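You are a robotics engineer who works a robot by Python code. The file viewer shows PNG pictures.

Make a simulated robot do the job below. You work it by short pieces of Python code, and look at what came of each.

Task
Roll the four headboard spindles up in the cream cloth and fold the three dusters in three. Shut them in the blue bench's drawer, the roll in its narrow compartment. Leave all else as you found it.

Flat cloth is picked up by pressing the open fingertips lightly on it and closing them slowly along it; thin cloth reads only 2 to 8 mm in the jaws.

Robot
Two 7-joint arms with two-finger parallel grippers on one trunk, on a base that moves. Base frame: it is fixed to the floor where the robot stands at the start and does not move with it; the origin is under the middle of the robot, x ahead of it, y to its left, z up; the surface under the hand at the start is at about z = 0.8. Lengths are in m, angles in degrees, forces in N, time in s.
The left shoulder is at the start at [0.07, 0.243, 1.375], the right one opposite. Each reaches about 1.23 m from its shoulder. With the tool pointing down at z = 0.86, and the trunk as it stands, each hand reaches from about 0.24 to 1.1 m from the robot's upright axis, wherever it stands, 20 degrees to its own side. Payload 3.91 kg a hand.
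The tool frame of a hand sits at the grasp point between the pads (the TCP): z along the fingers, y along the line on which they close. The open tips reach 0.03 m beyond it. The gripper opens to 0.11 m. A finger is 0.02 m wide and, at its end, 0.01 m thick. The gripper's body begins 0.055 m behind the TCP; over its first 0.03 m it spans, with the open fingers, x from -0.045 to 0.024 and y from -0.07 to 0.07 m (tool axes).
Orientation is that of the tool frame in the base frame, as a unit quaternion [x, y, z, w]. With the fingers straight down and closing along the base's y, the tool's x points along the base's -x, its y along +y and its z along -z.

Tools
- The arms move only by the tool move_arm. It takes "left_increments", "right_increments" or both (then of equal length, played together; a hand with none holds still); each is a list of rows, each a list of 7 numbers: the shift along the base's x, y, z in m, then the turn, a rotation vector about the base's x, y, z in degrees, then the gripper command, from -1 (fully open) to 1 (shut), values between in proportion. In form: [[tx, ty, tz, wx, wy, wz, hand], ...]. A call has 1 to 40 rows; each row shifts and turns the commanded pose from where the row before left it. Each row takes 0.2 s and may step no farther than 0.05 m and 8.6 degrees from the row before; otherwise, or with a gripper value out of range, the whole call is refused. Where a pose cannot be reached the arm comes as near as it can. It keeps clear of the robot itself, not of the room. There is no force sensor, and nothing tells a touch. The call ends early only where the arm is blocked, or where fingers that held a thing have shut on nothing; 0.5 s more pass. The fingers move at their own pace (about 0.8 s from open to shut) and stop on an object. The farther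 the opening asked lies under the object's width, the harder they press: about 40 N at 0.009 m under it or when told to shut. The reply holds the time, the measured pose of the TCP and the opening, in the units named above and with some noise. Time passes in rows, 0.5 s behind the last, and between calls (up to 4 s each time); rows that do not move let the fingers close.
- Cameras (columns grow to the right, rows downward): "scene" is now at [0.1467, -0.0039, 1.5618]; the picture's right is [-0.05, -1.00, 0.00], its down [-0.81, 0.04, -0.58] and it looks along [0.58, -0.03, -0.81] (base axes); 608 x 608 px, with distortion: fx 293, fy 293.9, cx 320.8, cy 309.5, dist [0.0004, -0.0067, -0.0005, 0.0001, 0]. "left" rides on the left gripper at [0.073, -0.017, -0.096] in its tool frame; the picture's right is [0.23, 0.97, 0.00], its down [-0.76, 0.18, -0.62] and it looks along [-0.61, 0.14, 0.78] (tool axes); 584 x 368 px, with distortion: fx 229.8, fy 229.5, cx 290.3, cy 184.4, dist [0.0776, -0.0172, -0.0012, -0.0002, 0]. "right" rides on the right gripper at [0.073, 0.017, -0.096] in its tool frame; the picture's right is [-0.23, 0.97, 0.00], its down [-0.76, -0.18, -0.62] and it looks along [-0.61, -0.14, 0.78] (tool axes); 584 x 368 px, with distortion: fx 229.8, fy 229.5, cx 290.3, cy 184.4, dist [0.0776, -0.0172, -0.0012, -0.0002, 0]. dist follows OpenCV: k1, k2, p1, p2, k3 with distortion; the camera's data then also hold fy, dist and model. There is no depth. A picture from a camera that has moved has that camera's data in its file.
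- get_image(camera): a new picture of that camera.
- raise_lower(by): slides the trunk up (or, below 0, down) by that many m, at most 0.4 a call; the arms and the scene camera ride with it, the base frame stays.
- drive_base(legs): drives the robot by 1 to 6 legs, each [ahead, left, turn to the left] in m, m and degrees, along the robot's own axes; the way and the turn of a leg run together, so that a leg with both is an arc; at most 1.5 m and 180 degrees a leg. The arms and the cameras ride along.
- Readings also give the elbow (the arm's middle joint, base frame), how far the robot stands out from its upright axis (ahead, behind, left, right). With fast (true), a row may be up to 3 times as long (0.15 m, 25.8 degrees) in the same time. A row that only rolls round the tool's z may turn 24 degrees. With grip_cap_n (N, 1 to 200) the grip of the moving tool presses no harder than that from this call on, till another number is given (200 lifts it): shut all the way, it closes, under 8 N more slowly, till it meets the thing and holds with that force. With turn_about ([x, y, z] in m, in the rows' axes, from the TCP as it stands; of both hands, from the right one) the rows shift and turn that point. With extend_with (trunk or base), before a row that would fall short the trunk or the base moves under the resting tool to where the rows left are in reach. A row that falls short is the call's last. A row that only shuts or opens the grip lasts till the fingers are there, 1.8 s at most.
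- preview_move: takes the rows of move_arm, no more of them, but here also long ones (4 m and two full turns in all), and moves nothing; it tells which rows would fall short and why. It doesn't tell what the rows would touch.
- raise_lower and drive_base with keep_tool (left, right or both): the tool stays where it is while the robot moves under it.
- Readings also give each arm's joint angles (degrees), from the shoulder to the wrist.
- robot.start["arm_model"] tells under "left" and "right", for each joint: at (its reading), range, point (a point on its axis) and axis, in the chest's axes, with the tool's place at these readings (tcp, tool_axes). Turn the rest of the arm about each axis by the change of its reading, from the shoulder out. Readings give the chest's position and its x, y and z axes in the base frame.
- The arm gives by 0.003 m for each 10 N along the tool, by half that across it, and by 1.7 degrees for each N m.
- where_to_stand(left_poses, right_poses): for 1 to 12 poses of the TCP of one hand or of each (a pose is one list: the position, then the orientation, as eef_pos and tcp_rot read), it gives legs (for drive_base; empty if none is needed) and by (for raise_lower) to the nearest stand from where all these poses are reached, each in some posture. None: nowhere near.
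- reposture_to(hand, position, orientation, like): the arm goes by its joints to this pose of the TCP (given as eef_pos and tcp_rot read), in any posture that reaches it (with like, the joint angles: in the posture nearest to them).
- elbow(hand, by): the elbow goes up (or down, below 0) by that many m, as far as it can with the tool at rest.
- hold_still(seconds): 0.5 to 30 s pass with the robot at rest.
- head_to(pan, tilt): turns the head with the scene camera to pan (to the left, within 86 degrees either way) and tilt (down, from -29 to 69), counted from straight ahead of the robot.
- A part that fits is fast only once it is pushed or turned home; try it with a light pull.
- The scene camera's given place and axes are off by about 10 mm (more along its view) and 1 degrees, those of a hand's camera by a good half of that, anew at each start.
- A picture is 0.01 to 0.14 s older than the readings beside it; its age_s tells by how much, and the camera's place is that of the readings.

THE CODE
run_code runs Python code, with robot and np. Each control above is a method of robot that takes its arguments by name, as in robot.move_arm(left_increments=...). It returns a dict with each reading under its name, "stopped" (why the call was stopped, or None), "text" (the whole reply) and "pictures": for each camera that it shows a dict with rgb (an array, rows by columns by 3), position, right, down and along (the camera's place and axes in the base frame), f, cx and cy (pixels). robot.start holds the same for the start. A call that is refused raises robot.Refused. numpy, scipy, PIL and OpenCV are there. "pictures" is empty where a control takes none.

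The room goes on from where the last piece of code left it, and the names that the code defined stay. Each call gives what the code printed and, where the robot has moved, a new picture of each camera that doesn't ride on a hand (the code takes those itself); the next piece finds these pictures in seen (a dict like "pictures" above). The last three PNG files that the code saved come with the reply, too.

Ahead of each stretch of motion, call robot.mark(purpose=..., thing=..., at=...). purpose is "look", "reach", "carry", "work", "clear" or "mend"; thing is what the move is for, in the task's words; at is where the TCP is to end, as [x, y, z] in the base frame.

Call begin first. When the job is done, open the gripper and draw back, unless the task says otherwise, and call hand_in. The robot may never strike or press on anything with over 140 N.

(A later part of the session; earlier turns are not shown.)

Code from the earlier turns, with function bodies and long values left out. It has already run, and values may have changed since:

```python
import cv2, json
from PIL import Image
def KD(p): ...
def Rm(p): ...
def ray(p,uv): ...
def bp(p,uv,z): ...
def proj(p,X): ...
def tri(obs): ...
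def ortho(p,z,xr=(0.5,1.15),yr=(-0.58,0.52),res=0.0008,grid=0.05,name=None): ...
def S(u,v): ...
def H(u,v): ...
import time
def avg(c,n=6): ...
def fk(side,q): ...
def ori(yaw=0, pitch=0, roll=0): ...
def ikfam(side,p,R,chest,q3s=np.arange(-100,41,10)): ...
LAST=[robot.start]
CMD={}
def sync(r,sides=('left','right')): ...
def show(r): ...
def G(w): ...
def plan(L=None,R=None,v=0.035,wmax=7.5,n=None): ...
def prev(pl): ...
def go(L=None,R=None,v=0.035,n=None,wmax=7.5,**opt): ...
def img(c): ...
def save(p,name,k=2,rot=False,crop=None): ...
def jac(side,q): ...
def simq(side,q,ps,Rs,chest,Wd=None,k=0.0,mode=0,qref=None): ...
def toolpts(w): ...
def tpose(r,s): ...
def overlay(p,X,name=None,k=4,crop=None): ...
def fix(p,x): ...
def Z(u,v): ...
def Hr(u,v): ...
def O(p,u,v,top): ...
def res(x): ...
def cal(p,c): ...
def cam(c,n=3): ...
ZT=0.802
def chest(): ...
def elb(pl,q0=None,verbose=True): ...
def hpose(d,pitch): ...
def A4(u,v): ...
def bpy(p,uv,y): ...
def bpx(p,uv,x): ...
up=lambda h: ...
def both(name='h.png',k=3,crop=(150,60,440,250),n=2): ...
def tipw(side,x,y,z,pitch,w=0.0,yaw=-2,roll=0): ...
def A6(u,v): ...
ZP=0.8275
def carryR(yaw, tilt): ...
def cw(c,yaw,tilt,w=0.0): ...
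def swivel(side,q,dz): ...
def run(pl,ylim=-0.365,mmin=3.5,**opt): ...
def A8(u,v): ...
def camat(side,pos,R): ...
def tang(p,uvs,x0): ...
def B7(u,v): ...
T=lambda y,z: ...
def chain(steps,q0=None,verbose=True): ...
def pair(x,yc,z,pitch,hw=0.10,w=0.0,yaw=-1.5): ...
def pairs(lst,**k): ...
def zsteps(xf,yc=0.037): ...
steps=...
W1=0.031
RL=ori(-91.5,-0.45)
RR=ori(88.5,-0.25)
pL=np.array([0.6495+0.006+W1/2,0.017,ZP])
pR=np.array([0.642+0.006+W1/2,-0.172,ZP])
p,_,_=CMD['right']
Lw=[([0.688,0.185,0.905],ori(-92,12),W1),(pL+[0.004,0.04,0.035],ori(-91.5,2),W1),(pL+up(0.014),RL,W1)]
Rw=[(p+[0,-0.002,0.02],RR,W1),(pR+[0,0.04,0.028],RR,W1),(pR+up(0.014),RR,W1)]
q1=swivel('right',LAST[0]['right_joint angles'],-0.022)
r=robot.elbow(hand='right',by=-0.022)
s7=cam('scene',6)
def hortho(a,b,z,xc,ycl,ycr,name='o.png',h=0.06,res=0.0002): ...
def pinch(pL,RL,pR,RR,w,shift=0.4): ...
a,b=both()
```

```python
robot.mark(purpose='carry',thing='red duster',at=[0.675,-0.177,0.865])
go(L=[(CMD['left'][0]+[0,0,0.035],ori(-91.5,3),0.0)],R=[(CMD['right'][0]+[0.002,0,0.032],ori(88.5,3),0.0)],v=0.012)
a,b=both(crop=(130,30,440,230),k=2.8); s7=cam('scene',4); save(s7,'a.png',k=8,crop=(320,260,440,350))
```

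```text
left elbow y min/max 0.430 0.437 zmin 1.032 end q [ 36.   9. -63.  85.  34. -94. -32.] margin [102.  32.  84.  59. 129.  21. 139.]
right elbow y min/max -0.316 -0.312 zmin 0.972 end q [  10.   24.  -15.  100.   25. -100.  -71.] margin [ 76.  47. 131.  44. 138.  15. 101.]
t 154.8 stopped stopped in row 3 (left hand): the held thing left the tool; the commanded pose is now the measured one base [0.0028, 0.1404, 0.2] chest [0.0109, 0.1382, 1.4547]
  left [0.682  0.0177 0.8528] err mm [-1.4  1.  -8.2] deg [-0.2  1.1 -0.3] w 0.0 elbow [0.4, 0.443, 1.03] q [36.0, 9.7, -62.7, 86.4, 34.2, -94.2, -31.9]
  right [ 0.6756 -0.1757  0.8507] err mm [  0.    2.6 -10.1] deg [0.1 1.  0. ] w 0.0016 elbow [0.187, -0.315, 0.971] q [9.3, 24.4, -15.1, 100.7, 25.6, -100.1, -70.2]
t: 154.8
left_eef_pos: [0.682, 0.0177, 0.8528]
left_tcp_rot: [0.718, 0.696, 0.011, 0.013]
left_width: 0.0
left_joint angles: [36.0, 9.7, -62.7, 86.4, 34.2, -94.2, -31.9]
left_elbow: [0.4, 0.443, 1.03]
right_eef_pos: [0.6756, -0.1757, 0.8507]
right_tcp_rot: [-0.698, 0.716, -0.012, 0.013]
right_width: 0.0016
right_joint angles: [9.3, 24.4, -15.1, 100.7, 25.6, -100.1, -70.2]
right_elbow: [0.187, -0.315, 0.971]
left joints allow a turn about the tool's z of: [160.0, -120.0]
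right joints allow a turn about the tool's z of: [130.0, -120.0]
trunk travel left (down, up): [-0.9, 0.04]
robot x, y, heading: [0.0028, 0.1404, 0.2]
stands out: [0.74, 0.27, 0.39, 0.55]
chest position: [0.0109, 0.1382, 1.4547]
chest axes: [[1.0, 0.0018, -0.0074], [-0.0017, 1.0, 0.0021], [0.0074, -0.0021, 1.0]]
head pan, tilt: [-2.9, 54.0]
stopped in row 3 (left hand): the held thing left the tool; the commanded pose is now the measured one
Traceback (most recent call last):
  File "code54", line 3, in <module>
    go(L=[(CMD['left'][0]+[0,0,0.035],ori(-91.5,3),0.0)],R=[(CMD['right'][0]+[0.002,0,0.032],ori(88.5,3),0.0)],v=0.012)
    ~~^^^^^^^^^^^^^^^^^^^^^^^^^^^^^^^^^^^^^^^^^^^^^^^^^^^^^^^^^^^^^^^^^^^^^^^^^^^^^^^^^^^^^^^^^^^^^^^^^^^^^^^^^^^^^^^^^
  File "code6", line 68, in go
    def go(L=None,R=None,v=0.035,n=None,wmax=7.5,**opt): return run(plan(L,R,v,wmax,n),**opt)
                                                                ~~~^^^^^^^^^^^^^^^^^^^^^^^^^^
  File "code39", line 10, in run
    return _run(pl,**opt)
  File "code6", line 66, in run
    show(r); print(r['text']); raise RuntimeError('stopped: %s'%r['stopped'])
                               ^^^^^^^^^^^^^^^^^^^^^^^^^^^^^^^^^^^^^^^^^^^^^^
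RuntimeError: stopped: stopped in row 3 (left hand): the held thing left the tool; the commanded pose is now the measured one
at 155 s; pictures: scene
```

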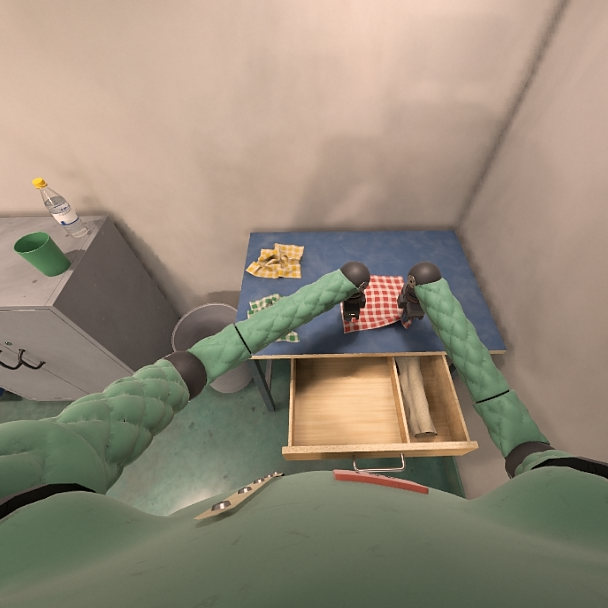

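```python
sync(LAST[0]); CMD['left'][2]=0.0; CMD['right'][2]=0.0
a,b=both(crop=(130,30,440,230),k=2.8); s7=cam('scene',4); save(s7,'a.png',k=8,crop=(320,260,440,350)); hortho(a,b,ZT,0.68,0.01,-0.175)
```

```text
at 155 s; pictures: h.png, a.png, o.png
```

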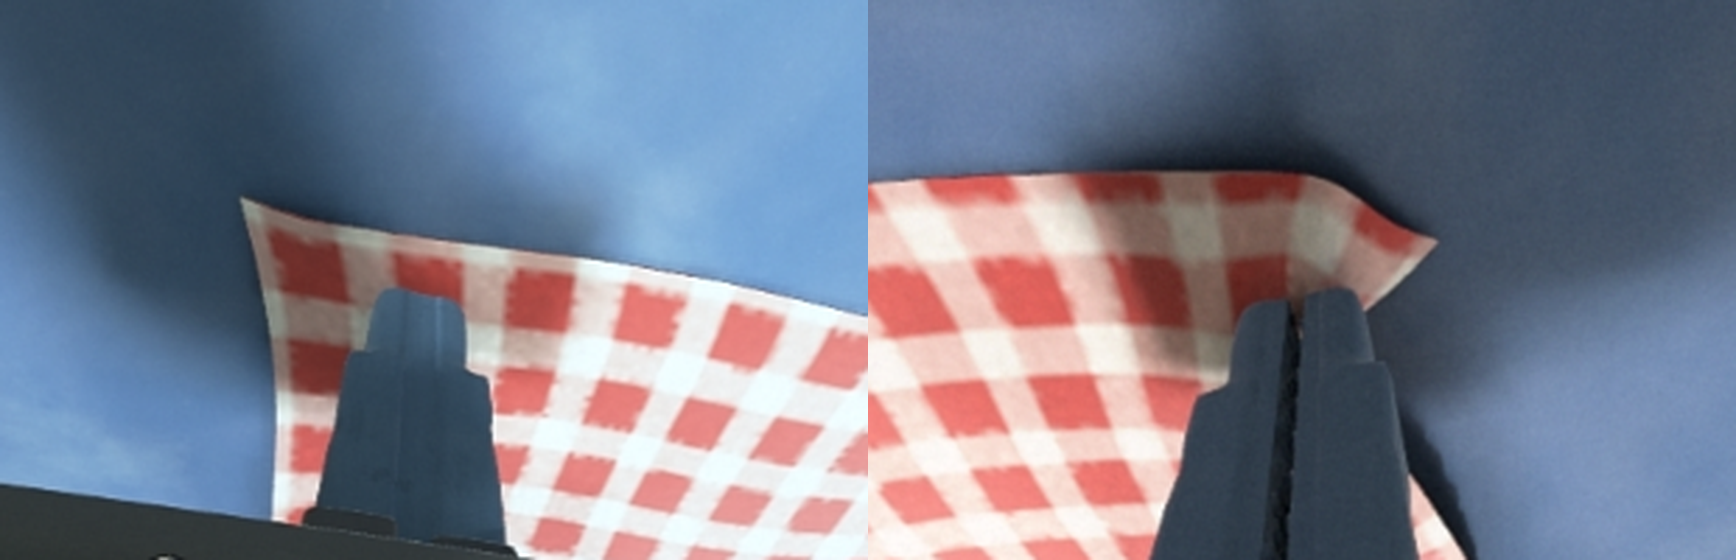

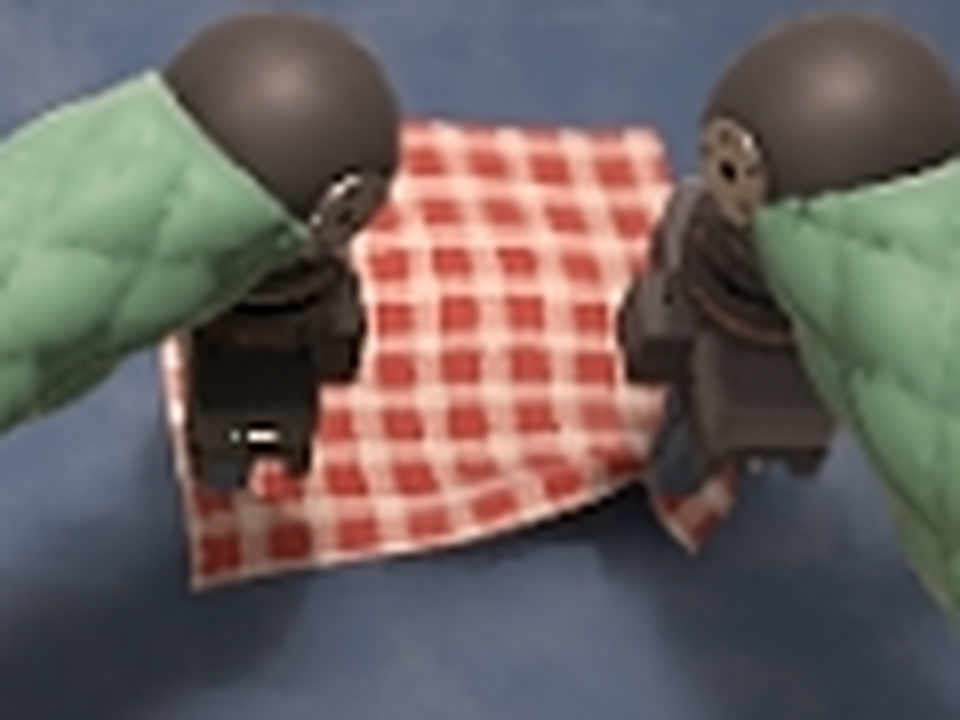

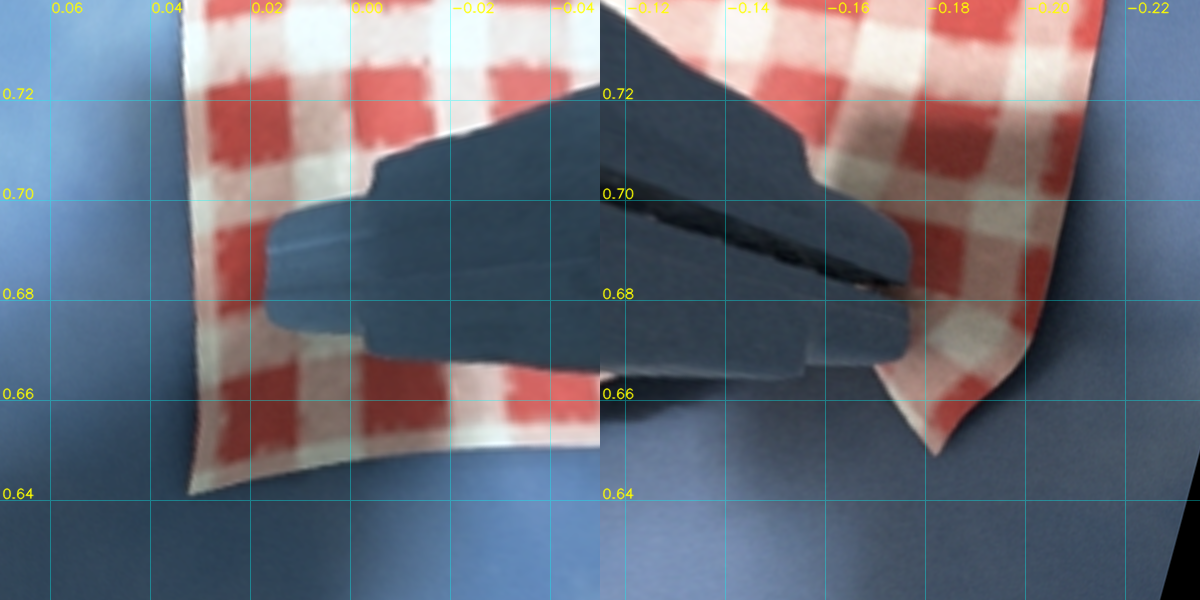

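```python
W1=0.038
robot.mark(purpose='mend',thing="red duster's near corners",at=[0.668,-0.18,0.845])
go(L=[([0.672,0.008,0.845],ori(-91.5,0),W1)],R=[([0.668,-0.18,0.845],ori(88.5,0),W1)],n=[3])
a,b=both(crop=(130,30,440,230),k=2.8); hortho(a,b,ZT,0.68,0.01,-0.175)
```

```text
left elbow y min/max 0.427 0.434 zmin 1.029 end q [ 35.   8. -63.  84.  35. -94. -32.] margin [101.  31.  84.  60. 129.  21. 140.]
right elbow y min/max -0.316 -0.315 zmin 0.972 end q [  10.   24.  -16.   98.   26. -101.  -71.] margin [ 76.  47. 131.  45. 138.  14. 101.]
t 156.2 stopped None base [0.0028, 0.1404, 0.2] chest [0.0113, 0.1378, 1.4548]
  left [0.6721 0.0084 0.8451] err mm [0.1 0.4 0.1] deg [ 0.1 -0.1  0.2] w 0.0381 elbow [0.397, 0.434, 1.026] q [35.5, 8.7, -62.9, 85.5, 34.6, -94.9, -31.2]
  right [ 0.6687 -0.1802  0.8449] err mm [ 0.7 -0.2 -0.1] deg [-0.1 -0.2  0. ] w 0.0381 elbow [0.185, -0.318, 0.972] q [9.1, 24.7, -15.2, 100.2, 26.2, -101.3, -70.3]
at 156 s; pictures: scene, h.png, o.png
```

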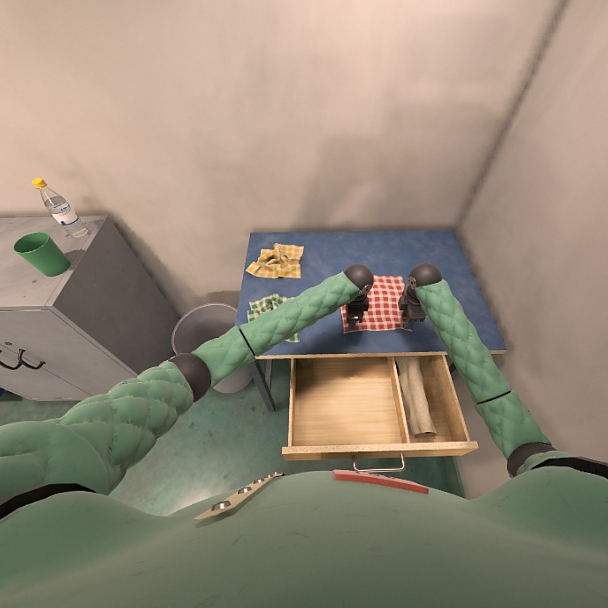

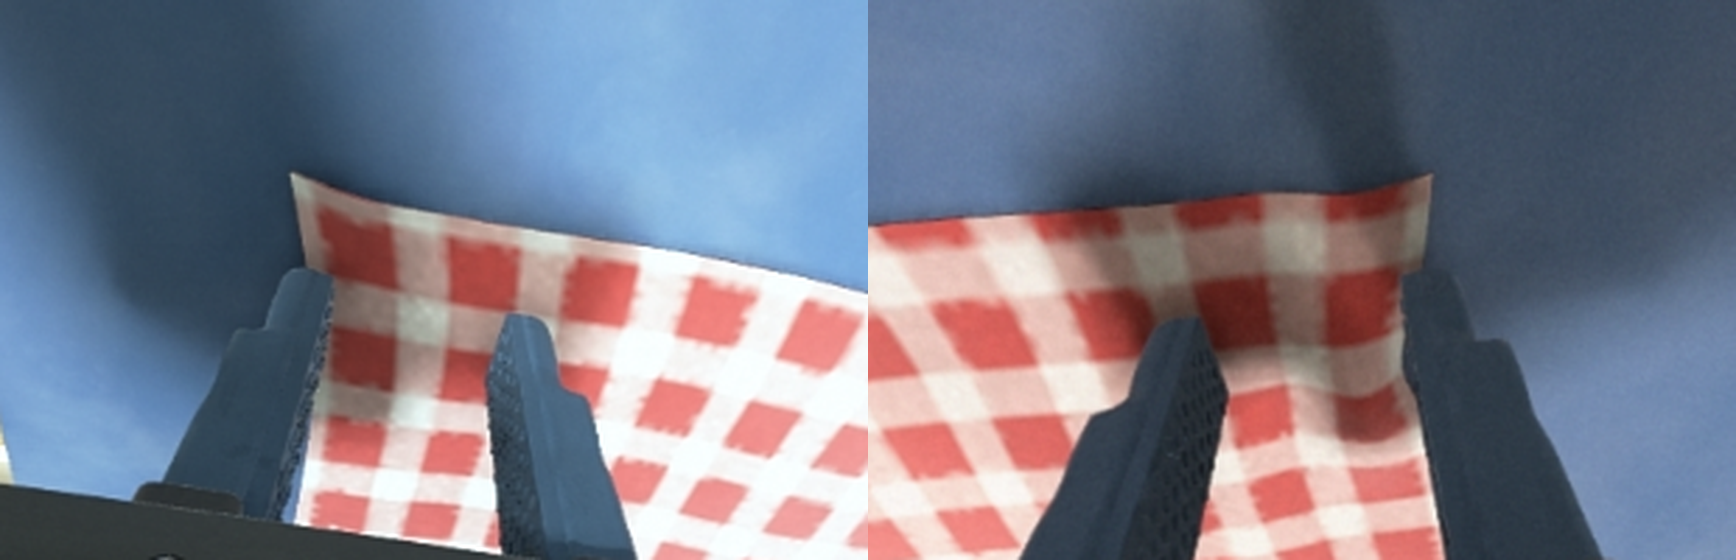

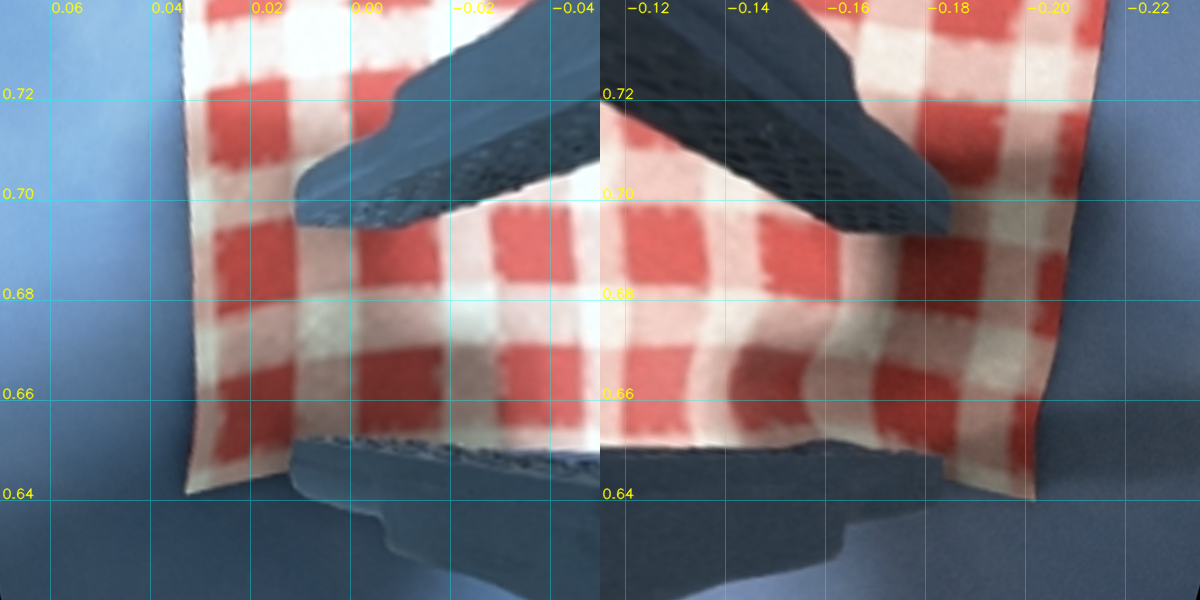

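```python
robot.mark(purpose='work',thing='red duster',at=[0.685,-0.178,0.83])
pinch(np.array([0.672,0.008,0.8295]),ori(-91.5,-0.3),np.array([0.670,-0.178,0.8295]),ori(88.5,-0.4),W1)
a,b=both(crop=(130,30,440,230),k=2.8)
```

```text
left elbow y min/max 0.419 0.426 zmin 1.026 end q [ 36.   8. -63.  80.  35. -92. -34.] margin [101.  31.  84.  61. 129.  22. 138.]
right elbow y min/max -0.314 -0.309 zmin 0.971 end q [  11.   23.  -16.   95.   26. -100.  -71.] margin [ 76.  46. 131.  47. 138.  15. 101.]
t 159.1 stopped None base [0.0028, 0.1404, 0.2] chest [0.0102, 0.1382, 1.4548]
  left [0.6877 0.0072 0.8322] err mm [ 0.5 -0.4  2.7] deg [-0.2  0.  -0.1] w 0.0019 elbow [0.402, 0.425, 1.029] q [36.1, 7.8, -62.7, 81.8, 35.2, -93.0, -33.1]
  right [ 0.6862 -0.1781  0.832 ] err mm [1.  0.3 2.5] deg [0.2 0.1 0.2] w 0.0024 elbow [0.202, -0.3119, 0.974] q [11.1, 24.0, -16.1, 96.5, 26.4, -100.1, -71.1]
at 159 s; pictures: scene, h.png
```

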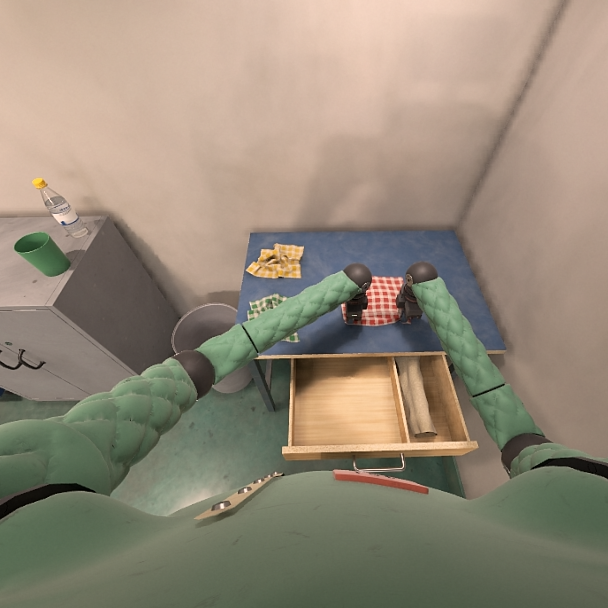

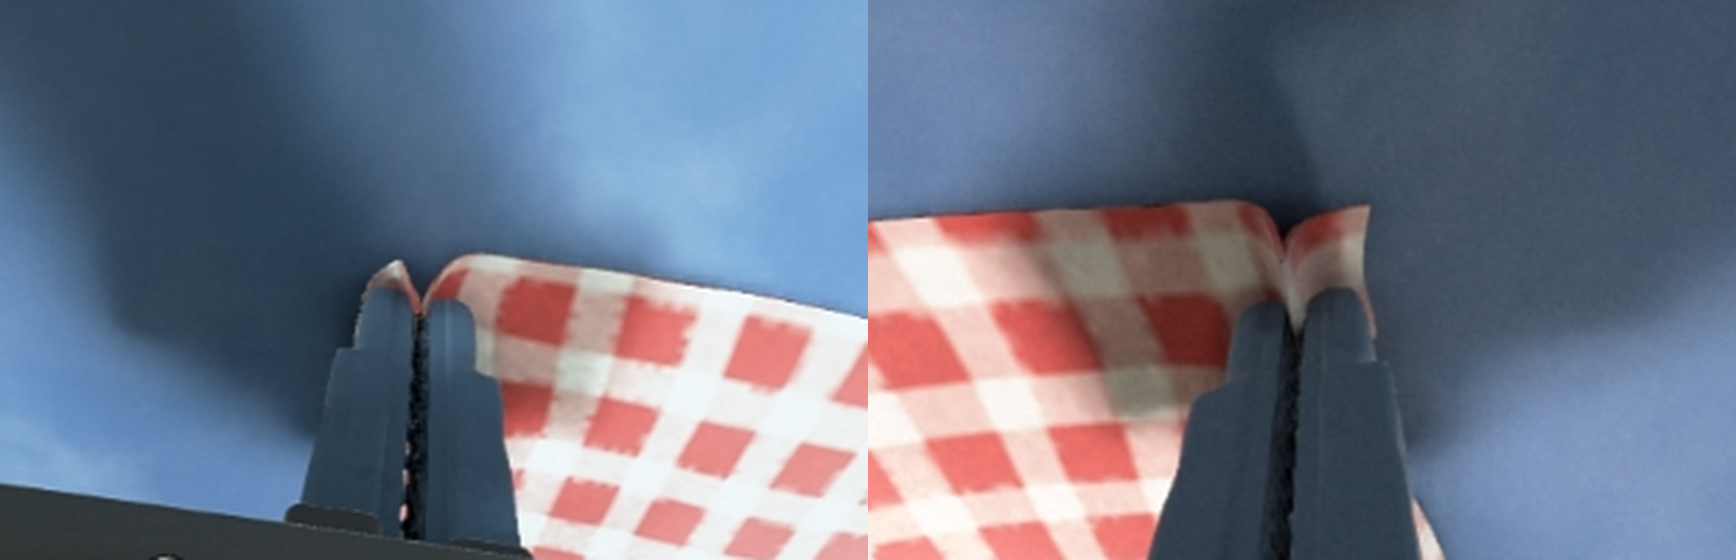

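```python
HW=0.0955; YC=0.035
L,R=pairs([(0.684,-0.082,0.835,3),(0.635,-0.02,0.93,17),(0.568,0.028,1.0,28),(0.535,YC,0.992,28),(0.538,YC,0.93,25),(0.543,YC,0.888,22)],hw=HW)
L[0],R[0]=pair(0.684,-0.084,0.835,3,hw=0.0935)
robot.mark(purpose='carry',thing='red duster',at=R[-1][0].tolist())
go(L,R,v=[0.014,0.03,0.03,0.02,0.025,0.018])
a,b=both(crop=(0,0,584,300),k=1.5); s7=cam('scene',4); save(s7,'a.png',k=6,crop=(270,300,450,440))
```

```text
left elbow y min/max 0.422 0.605 zmin 1.027 end q [ 28.  28. -69. 119.  16. -95. -19.] margin [ 94.  31.  78.  15. 129.  11. 139.]
right elbow y min/max -0.322 -0.309 zmin 0.955 end q [ -7.  24. -21. 126.   9. -91. -58.] margin [ 59.  47. 126.   7. 138.  15. 101.]
t 163.6 stopped None base [0.0027, 0.1404, 0.2] chest [0.008, 0.1404, 1.4544]
  left [0.5345 0.1306 0.9164] err mm [0.2 0.1 0.6] deg [-0.2 -0.  -0.4] w 0.0019 elbow [0.312, 0.606, 1.024] q [27.8, 27.8, -69.0, 120.0, 15.0, -95.0, -19.5]
  right [ 0.5291 -0.0592  0.9161] err mm [-0.2  1.3  0.3] deg [-0.1 -0.4  0.2] w 0.0024 elbow [0.041, -0.31, 0.956] q [-7.4, 24.1, -21.2, 127.8, 8.5, -90.8, -58.0]
at 166 s; pictures: scene, h.png, a.png
```

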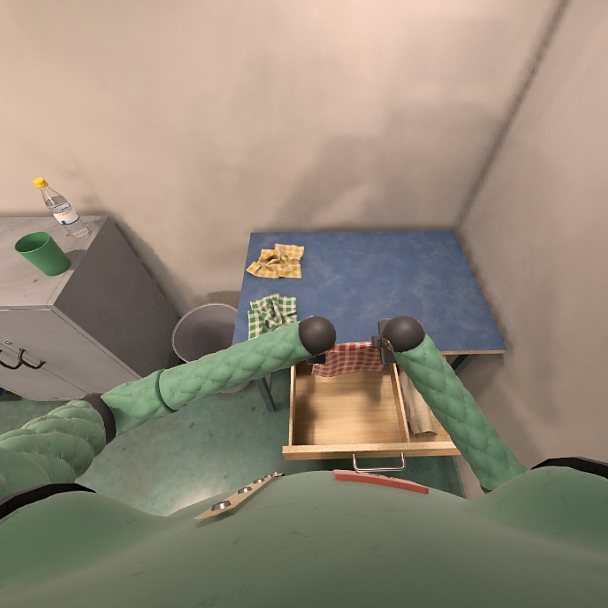

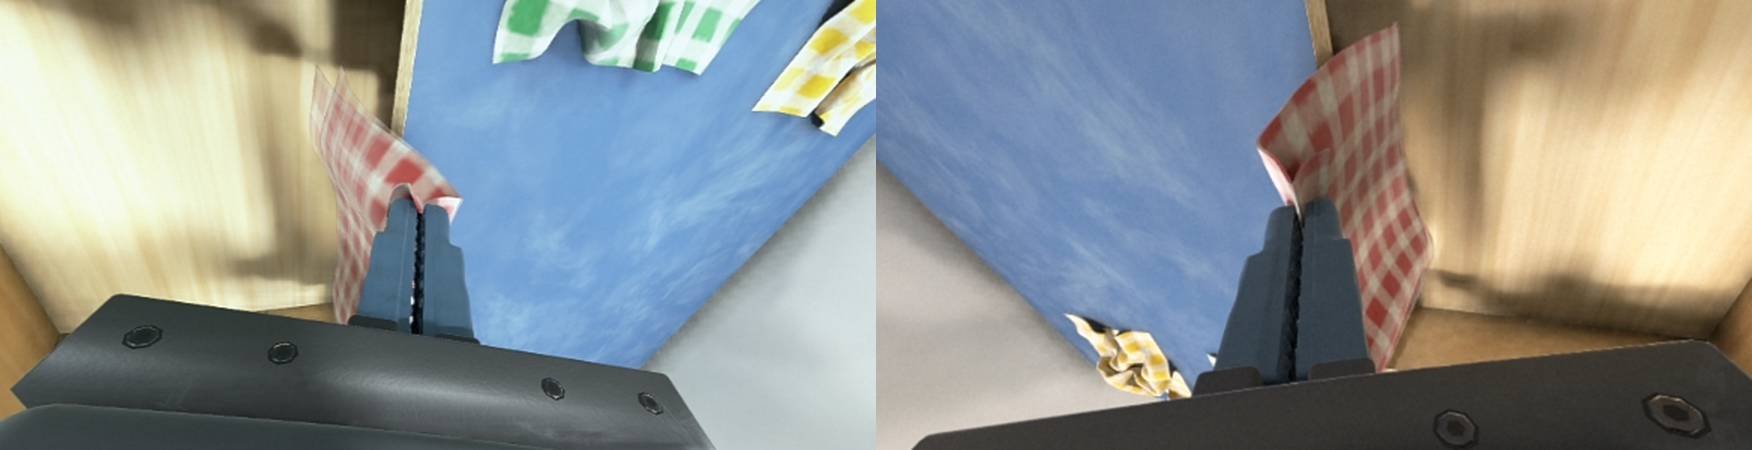

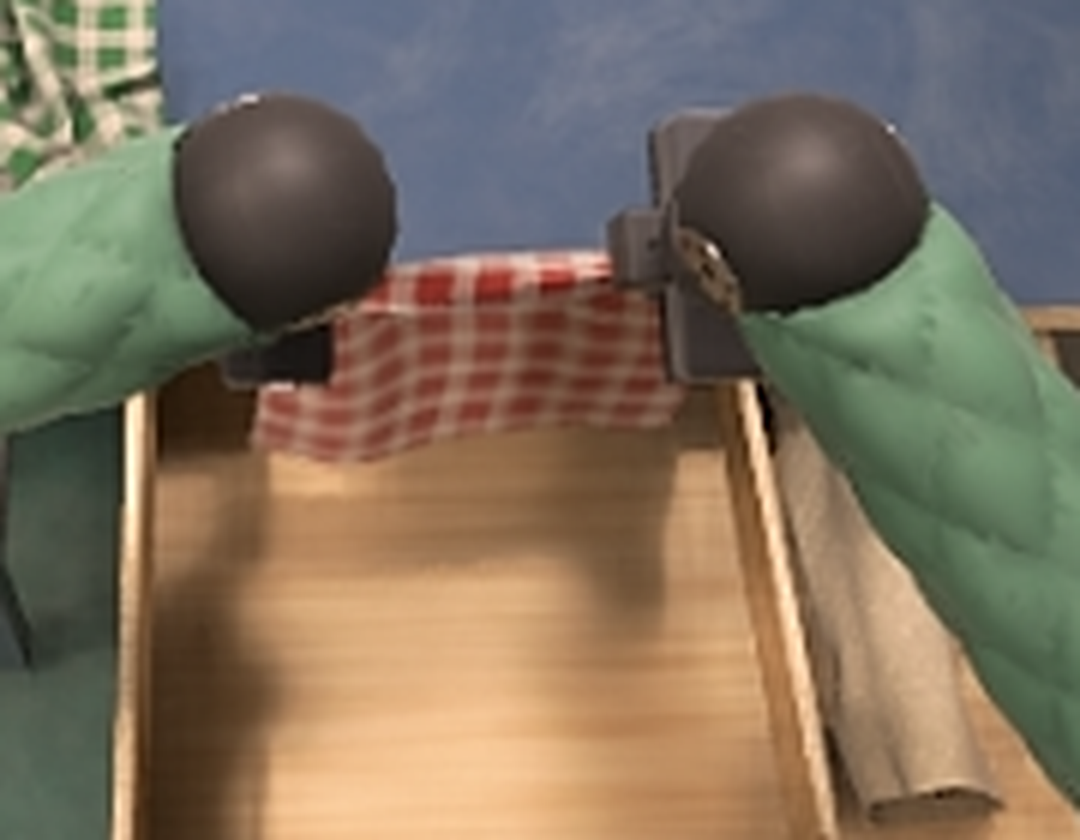

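```python
def sheet(path,Lh=0.205,Lg=0.014,N=21,mu=0.5,th=0.003,dt=2e-4,speed=0.08,damp=3.0,floor=None):
    # path: (x,z,pitch); node 0 is held, floor at z=0
    ds=Lh/(N-1); g=9.81; B=Lg**3*g; m=ds; ks=150/ds; kc=4e3*m*60
    path=np.array(path,float); seg=np.r_[0,np.cumsum(np.maximum(np.linalg.norm(np.diff(path[:,:2],axis=0),axis=1),0.004))]
    X=np.c_[np.full(N,path[0,0]),path[0,1]-ds*np.arange(N)]; V=np.zeros((N,2))
    T=seg[-1]/speed+0.8; snaps=[]; nxt=0; I,J=np.where(np.abs(np.arange(N)[:,None]-np.arange(N-1)[None]-0.5)>2)
    for it in range(int(T/dt)):
        s=max(it*dt-0.5,0)*speed; h=[np.interp(s,seg,path[:,k]) for k in range(3)]
        X[0]=h[:2]; a=np.radians(h[2]+10); gh=X[0]-ds*np.array([np.sin(a),-np.cos(a)])
        Y=np.vstack([gh,X]); E=np.diff(Y,axis=0); l=np.linalg.norm(E,axis=1); t=E/l[:,None]; n=np.c_[-t[:,1],t[:,0]]
        ang=np.arctan2(t[:-1,0]*t[1:,1]-t[:-1,1]*t[1:,0],(t[:-1]*t[1:]).sum(1)); M=B*ang/ds
        Me=np.r_[0,M]-np.r_[M,0]; dv=np.diff(np.vstack([V[0],V]),axis=0)
        f=t*(ks*(l-ds)+0.1*np.sqrt(ks*m)*(dv*t).sum(1))[:,None]+n*(Me/l)[:,None]
        F=np.zeros((N+1,2)); F[:-1]+=f; F[1:]-=f; F=F[1:]; F[:,1]-=m*g; F-=damp*m*V
        if it%50==0:
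            d=np.linalg.norm(X[I]-(X[J]+X[J+1])/2,axis=1); k=d<ds+th+0.004; i_,j_=I[k],J[k]
        if len(i_):
            e=X[j_+1]-X[j_]; u=np.clip(((X[i_]-X[j_])*e).sum(1)/(e*e).sum(1),0,1); r=X[i_]-X[j_]-e*u[:,None]; d=np.linalg.norm(r,axis=1); k=d<th
            if k.any():
                ii,jj,u,nn=i_[k],j_[k],u[k][:,None],r[k]/d[k][:,None]; vr=V[ii]-V[jj]*(1-u)-V[jj+1]*u; vn=(vr*nn).sum(1)
                fn=np.maximum(kc*(th-d[k])-100*m*vn,0); vt=vr-nn*vn[:,None]
                ff=nn*fn[:,None]-vt*np.minimum(mu*fn/(np.linalg.norm(vt,axis=1)+1e-9),0.2*m/dt)[:,None]
                np.add.at(F,ii,ff); np.add.at(F,jj,-ff*(1-u)); np.add.at(F,jj+1,-ff*u)
        V+=F/m*dt
        fz=floor(X[:,0]) if floor else 0*X[:,0]
        k=X[:,1]+V[:,1]*dt<fz
        if k.any():
            dvn=np.minimum((fz[k]-X[k,1])/dt,0.05)-V[k,1]; dvn=np.maximum(dvn,0); V[k,1]+=dvn; V[k,0]-=np.sign(V[k,0])*np.minimum(np.abs(V[k,0]),mu*dvn)
        V[0]=0; X=X+V*dt
        if nxt<len(seg) and s>=seg[nxt]: snaps.append(X.copy()); nxt+=1
    snaps.append(X.copy()); return snaps
def drawsheets(runs,name='a.png',k=2600):
    ims=[]
    for sn in runs:
        im=np.full((620,440,3),255,np.uint8); T=lambda p:(int(350+p[0]*k),int(590-p[1]*k))
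        for x in np.arange(-0.12,0.03,0.02): cv2.line(im,T((x,0)),T((x,0.22)),(230,230,230))
        cv2.line(im,T((-0.13,0)),T((0.03,0)),(0,0,0))
        for i,X in enumerate(sn): cv2.polylines(im,[np.array([T(p) for p in X])],False,(255,0,0) if i==len(sn)-1 else (120,120,255),2 if i==len(sn)-1 else 1,cv2.LINE_AA)
        ims.append(im)
    Image.fromarray(np.hstack(ims)).save(name)
def thirds(X,Lh=0.205,L=0.25):
    ds=Lh/(len(X)-1); x=X[::-1,0]; n=len(x); i=np.argmin(x[:int(n*0.62)]); j=i+np.argmax(x[i:])
    return 'end %.3f fold1 x %.3f s %.3f fold2 x %.3f s %.3f top %.3f'%(x[0],x[i],i*ds,x[j],j*ds,X[:,1].max())
t0=time.time(); runs=[]
pth=[(0,0.212,22),(-0.012,0.196,20),(-0.09,0.125,15),(0.008,0.045,22),(-0.042,0.016,25)]
for Lg in(0.008,0.013,0.018):
    sn=sheet(pth,Lg=Lg); runs.append(sn); print(Lg,thirds(sn[-1]),time.time()-t0)
drawsheets(runs)
a,b=both(crop=(0,0,584,300),k=1.5); s7=cam('scene',4); save(s7,'b.png',k=6,crop=(270,300,450,440))
```

```text
0.008 end 0.000 fold1 x -0.082 s 0.082 fold2 x -0.009 s 0.164 top 0.016 2.800971269607544
0.013 end 0.007 fold1 x -0.077 s 0.092 fold2 x -0.006 s 0.164 top 0.016 5.418743371963501
0.018 end 0.006 fold1 x -0.075 s 0.082 fold2 x -0.005 s 0.164 top 0.017 7.9409706592559814
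at 166 s; pictures: a.png, h.png, b.png
```

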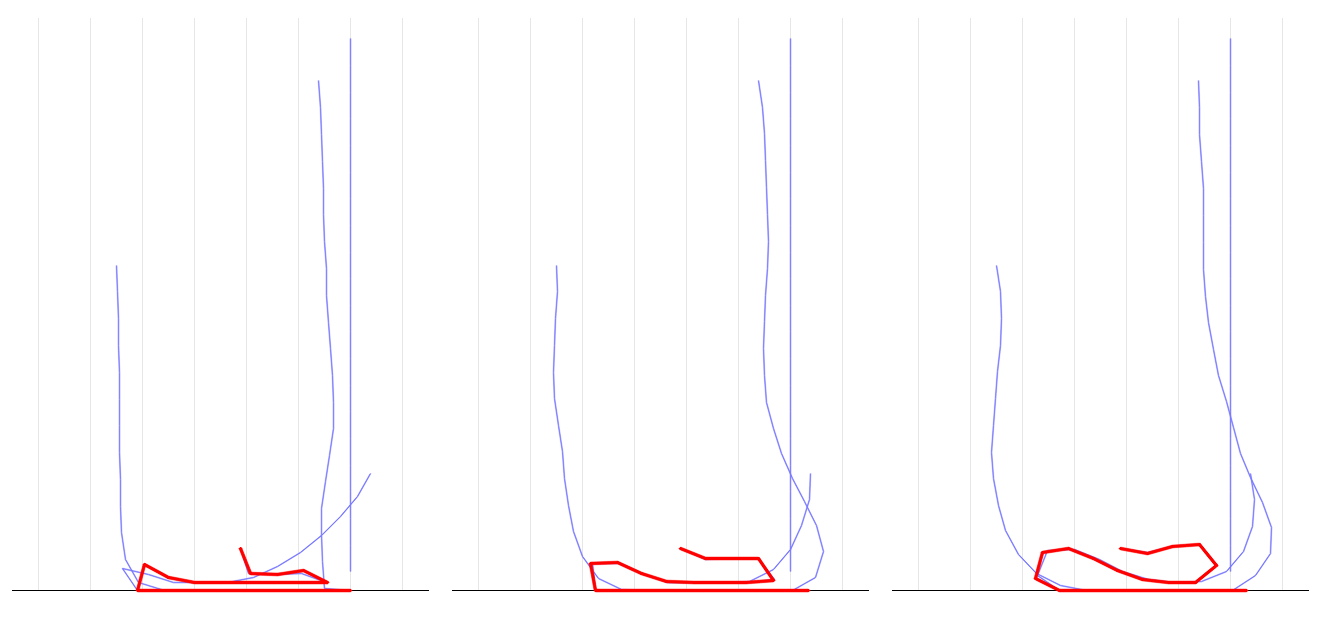

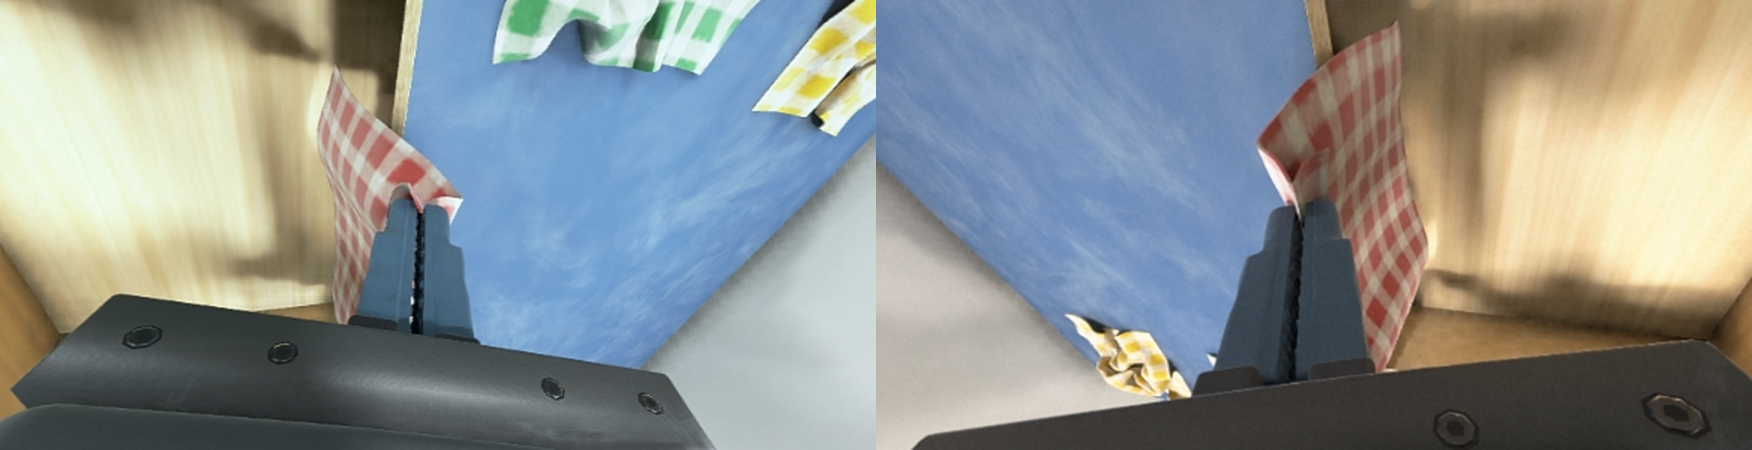

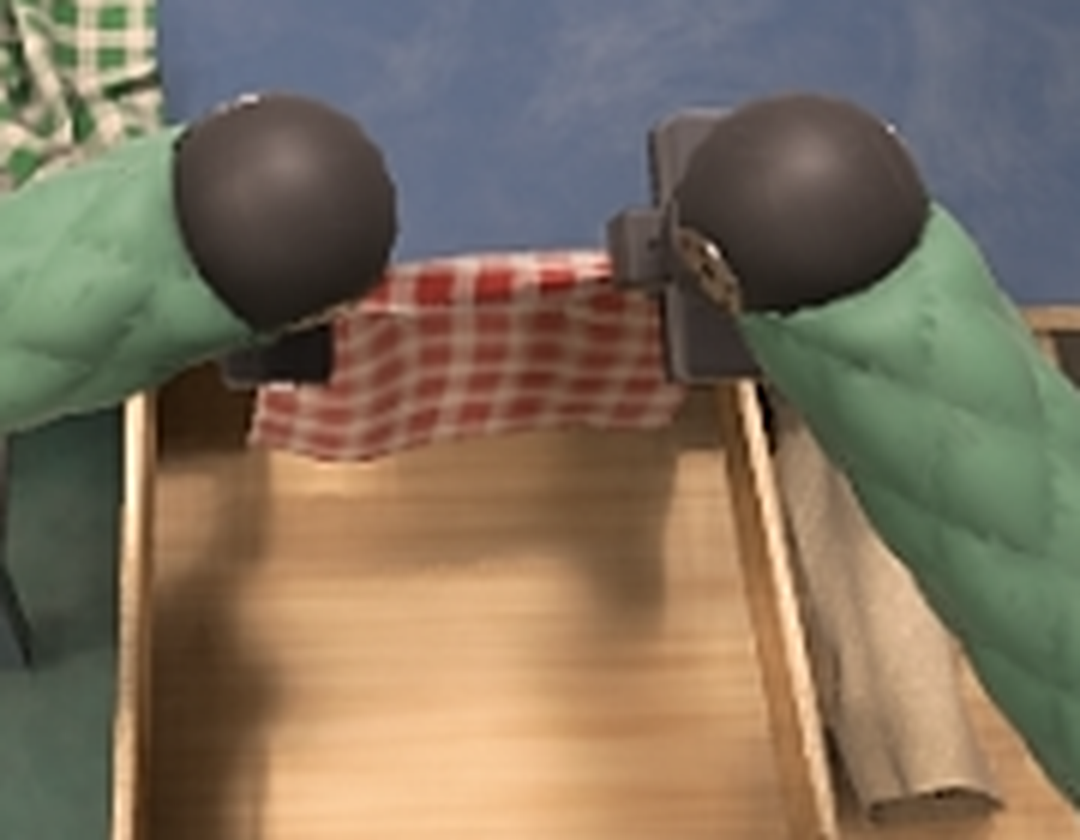

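```python
def C6(u,v): return (270+(u+.5)/6-.5,300+(v+.5)/6-.5)
def K(u,v): return ((u+.5)/1.5-.5,(v+.5)/1.5-.5)
print('left corner',tri([(s7,C6(249,443)),(a,K(335,65))]))
print('right corner',tri([(s7,C6(688,392)),(b,K(1398-876,20))]),tri([(s7,C6(672,426)),(b,K(1398-876,20))]))
print(bp(s7,[C6(249,443),C6(350,462),C6(450,440),C6(560,425),C6(672,426),C6(688,392)],0.685).round(3))
save(a,'l.png',k=4,crop=(170,20,340,240)); save(b,'r.png',k=4,crop=(230,0,400,260))
```

```text
left corner (array([0.54491637, 0.14743168, 0.70123965]), [0.0010163532872098252, 0.0010163532872098629])
right corner (array([ 0.53755605, -0.09828552,  0.75484995]), [0.004749384166132303, 0.004749384166132422]) (array([ 0.54430975, -0.09625411,  0.70519787]), [0.0005095842592785424, 0.0005095842592785563])
[[ 0.553  0.147  0.685]
 [ 0.538  0.089  0.685]
 [ 0.549  0.03   0.685]
 [ 0.556 -0.036  0.685]
 [ 0.552 -0.102  0.685]
 [ 0.573 -0.115  0.685]]
at 166 s; pictures: l.png, r.png
```

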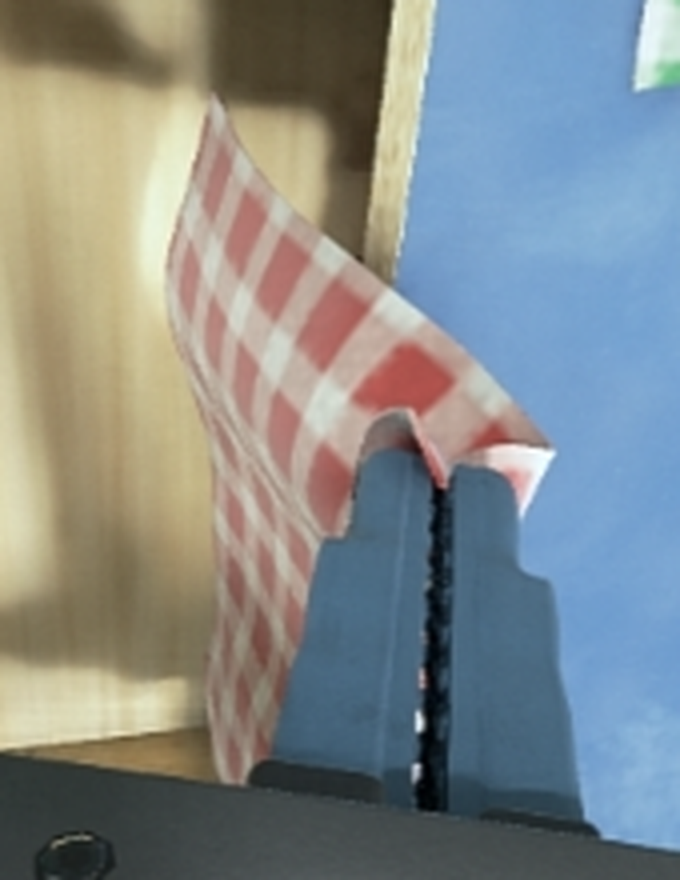

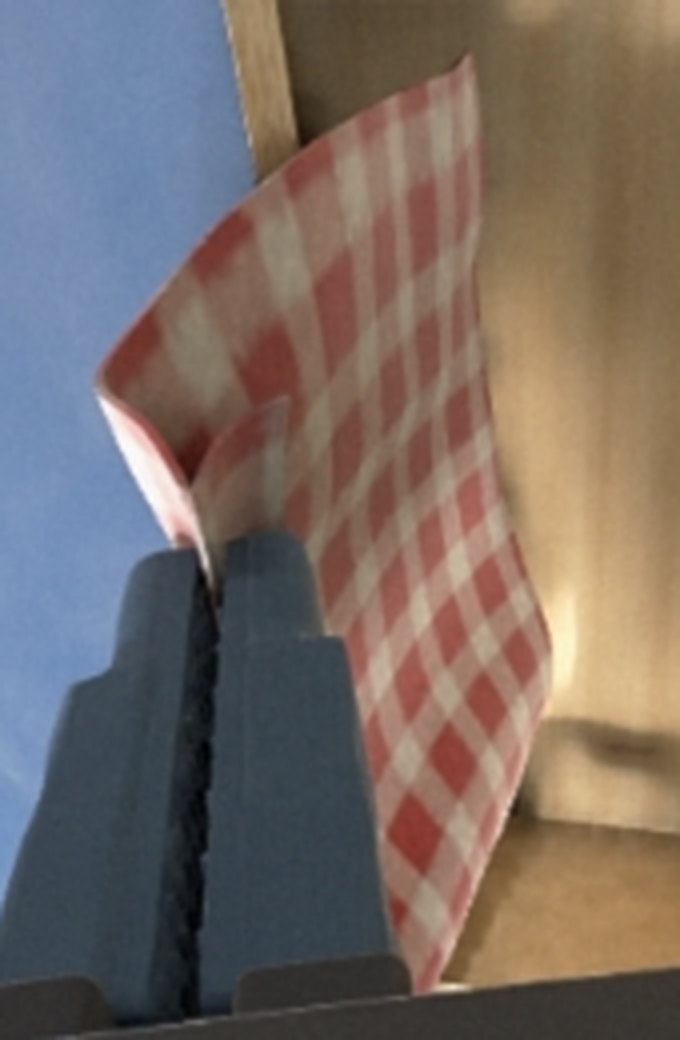

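```python
def sheet2(pth,ca=75,**k):
    p=[(x,z,pt+ca-10) for x,z,pt in pth]; p=[(p[0][0],p[0][1]+0.02,p[0][2]),(p[0][0],p[0][1]+0.01,p[0][2])]*3+p
    return sheet(p,**k)[6:]
runs=[]
pth=[(0,0.215,22),(0.003,0.196,22),(-0.022,0.178,20),(-0.098,0.115,15),(-0.006,0.036,22),(-0.044,0.018,18)]
for Lg,N in((0.009,21),(0.013,11),(0.013,21),(0.017,11)):
    sn=sheet2(pth,Lg=Lg,N=N,ca=95 if N==11 else 85); runs.append(sn); print(Lg,N,'hang',sn[0][-1].round(3),thirds(sn[-1]))
drawsheets(runs)
```

```text
0.009 21 hang [-0.004  0.013] end 0.003 fold1 x -0.090 s 0.092 fold2 x -0.015 s 0.174 top 0.018
0.013 11 hang [0.   0.01] end -0.001 fold1 x -0.063 s 0.102 fold2 x -0.024 s 0.184 top 0.018
0.013 21 hang [0.006 0.009] end 0.010 fold1 x -0.082 s 0.092 fold2 x -0.015 s 0.174 top 0.019
0.017 11 hang [0.003 0.01 ] end 0.001 fold1 x -0.055 s 0.102 fold2 x -0.024 s 0.184 top 0.020
at 166 s; pictures: a.png
```

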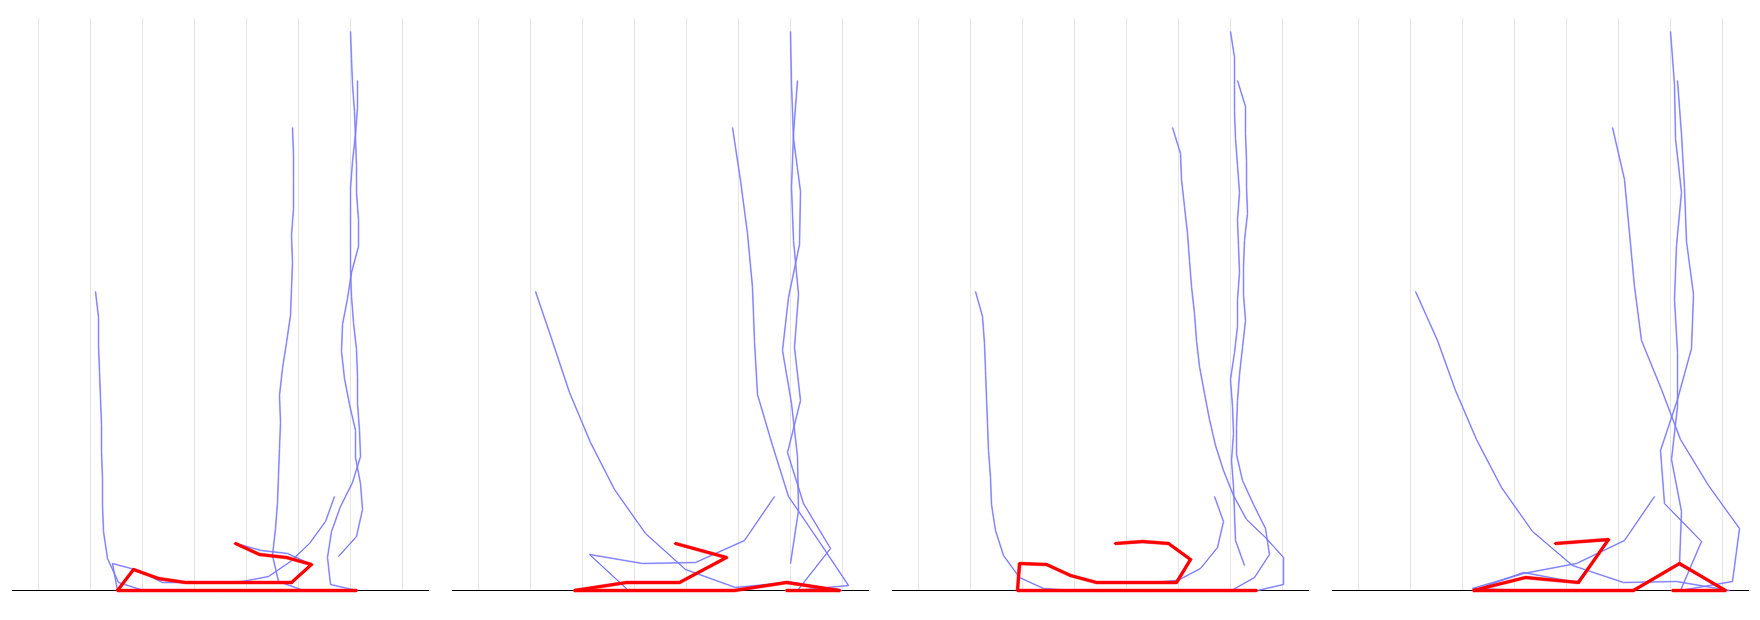

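```python
L,R=pairs([(0.550,YC,0.868,22),(0.535,YC,0.853,21),(0.505,YC,0.835,19),(0.450,YC,0.778,15)],hw=HW)
robot.mark(purpose='work',thing='red duster, first third',at=R[-1][0].tolist())
go(L,R,v=[0.012,0.012,0.016,0.016])
a,b=both(crop=(100,0,480,280),k=2.3,n=1); s7=cam('scene',4); save(s7,'a.png',k=6,crop=(270,330,450,450))
```

```text
left elbow y min/max 0.602 0.609 zmin 0.998 end q [ 20.  28. -73. 115.  13. -89. -17.] margin [ 86.  51.  74.  27. 149.  22. 152.]
right elbow y min/max -0.315 -0.306 zmin 0.954 end q [-17.  25. -23. 122.   7. -84. -57.] margin [ 49.  47. 124.  19. 155.  25. 114.]
t 168.3 stopped None base [0.0028, 0.1404, 0.2] chest [0.0054, 0.1404, 1.4546]
  left [0.4439 0.131  0.8078] err mm [-0.8  0.5  0.8] deg [-0.2 -0.1 -0.3] w 0.0019 elbow [0.246, 0.611, 0.996] q [19.8, 28.5, -73.2, 115.8, 12.3, -89.4, -17.1]
  right [ 0.4393 -0.0591  0.8083] err mm [-0.4  1.4  1.3] deg [ 0.  -0.4  0.3] w 0.0024 elbow [-0.043, -0.316, 0.971] q [-17.2, 24.9, -22.9, 123.3, 6.7, -83.5, -56.6]
at 169 s; pictures: scene, h.png, a.png
```

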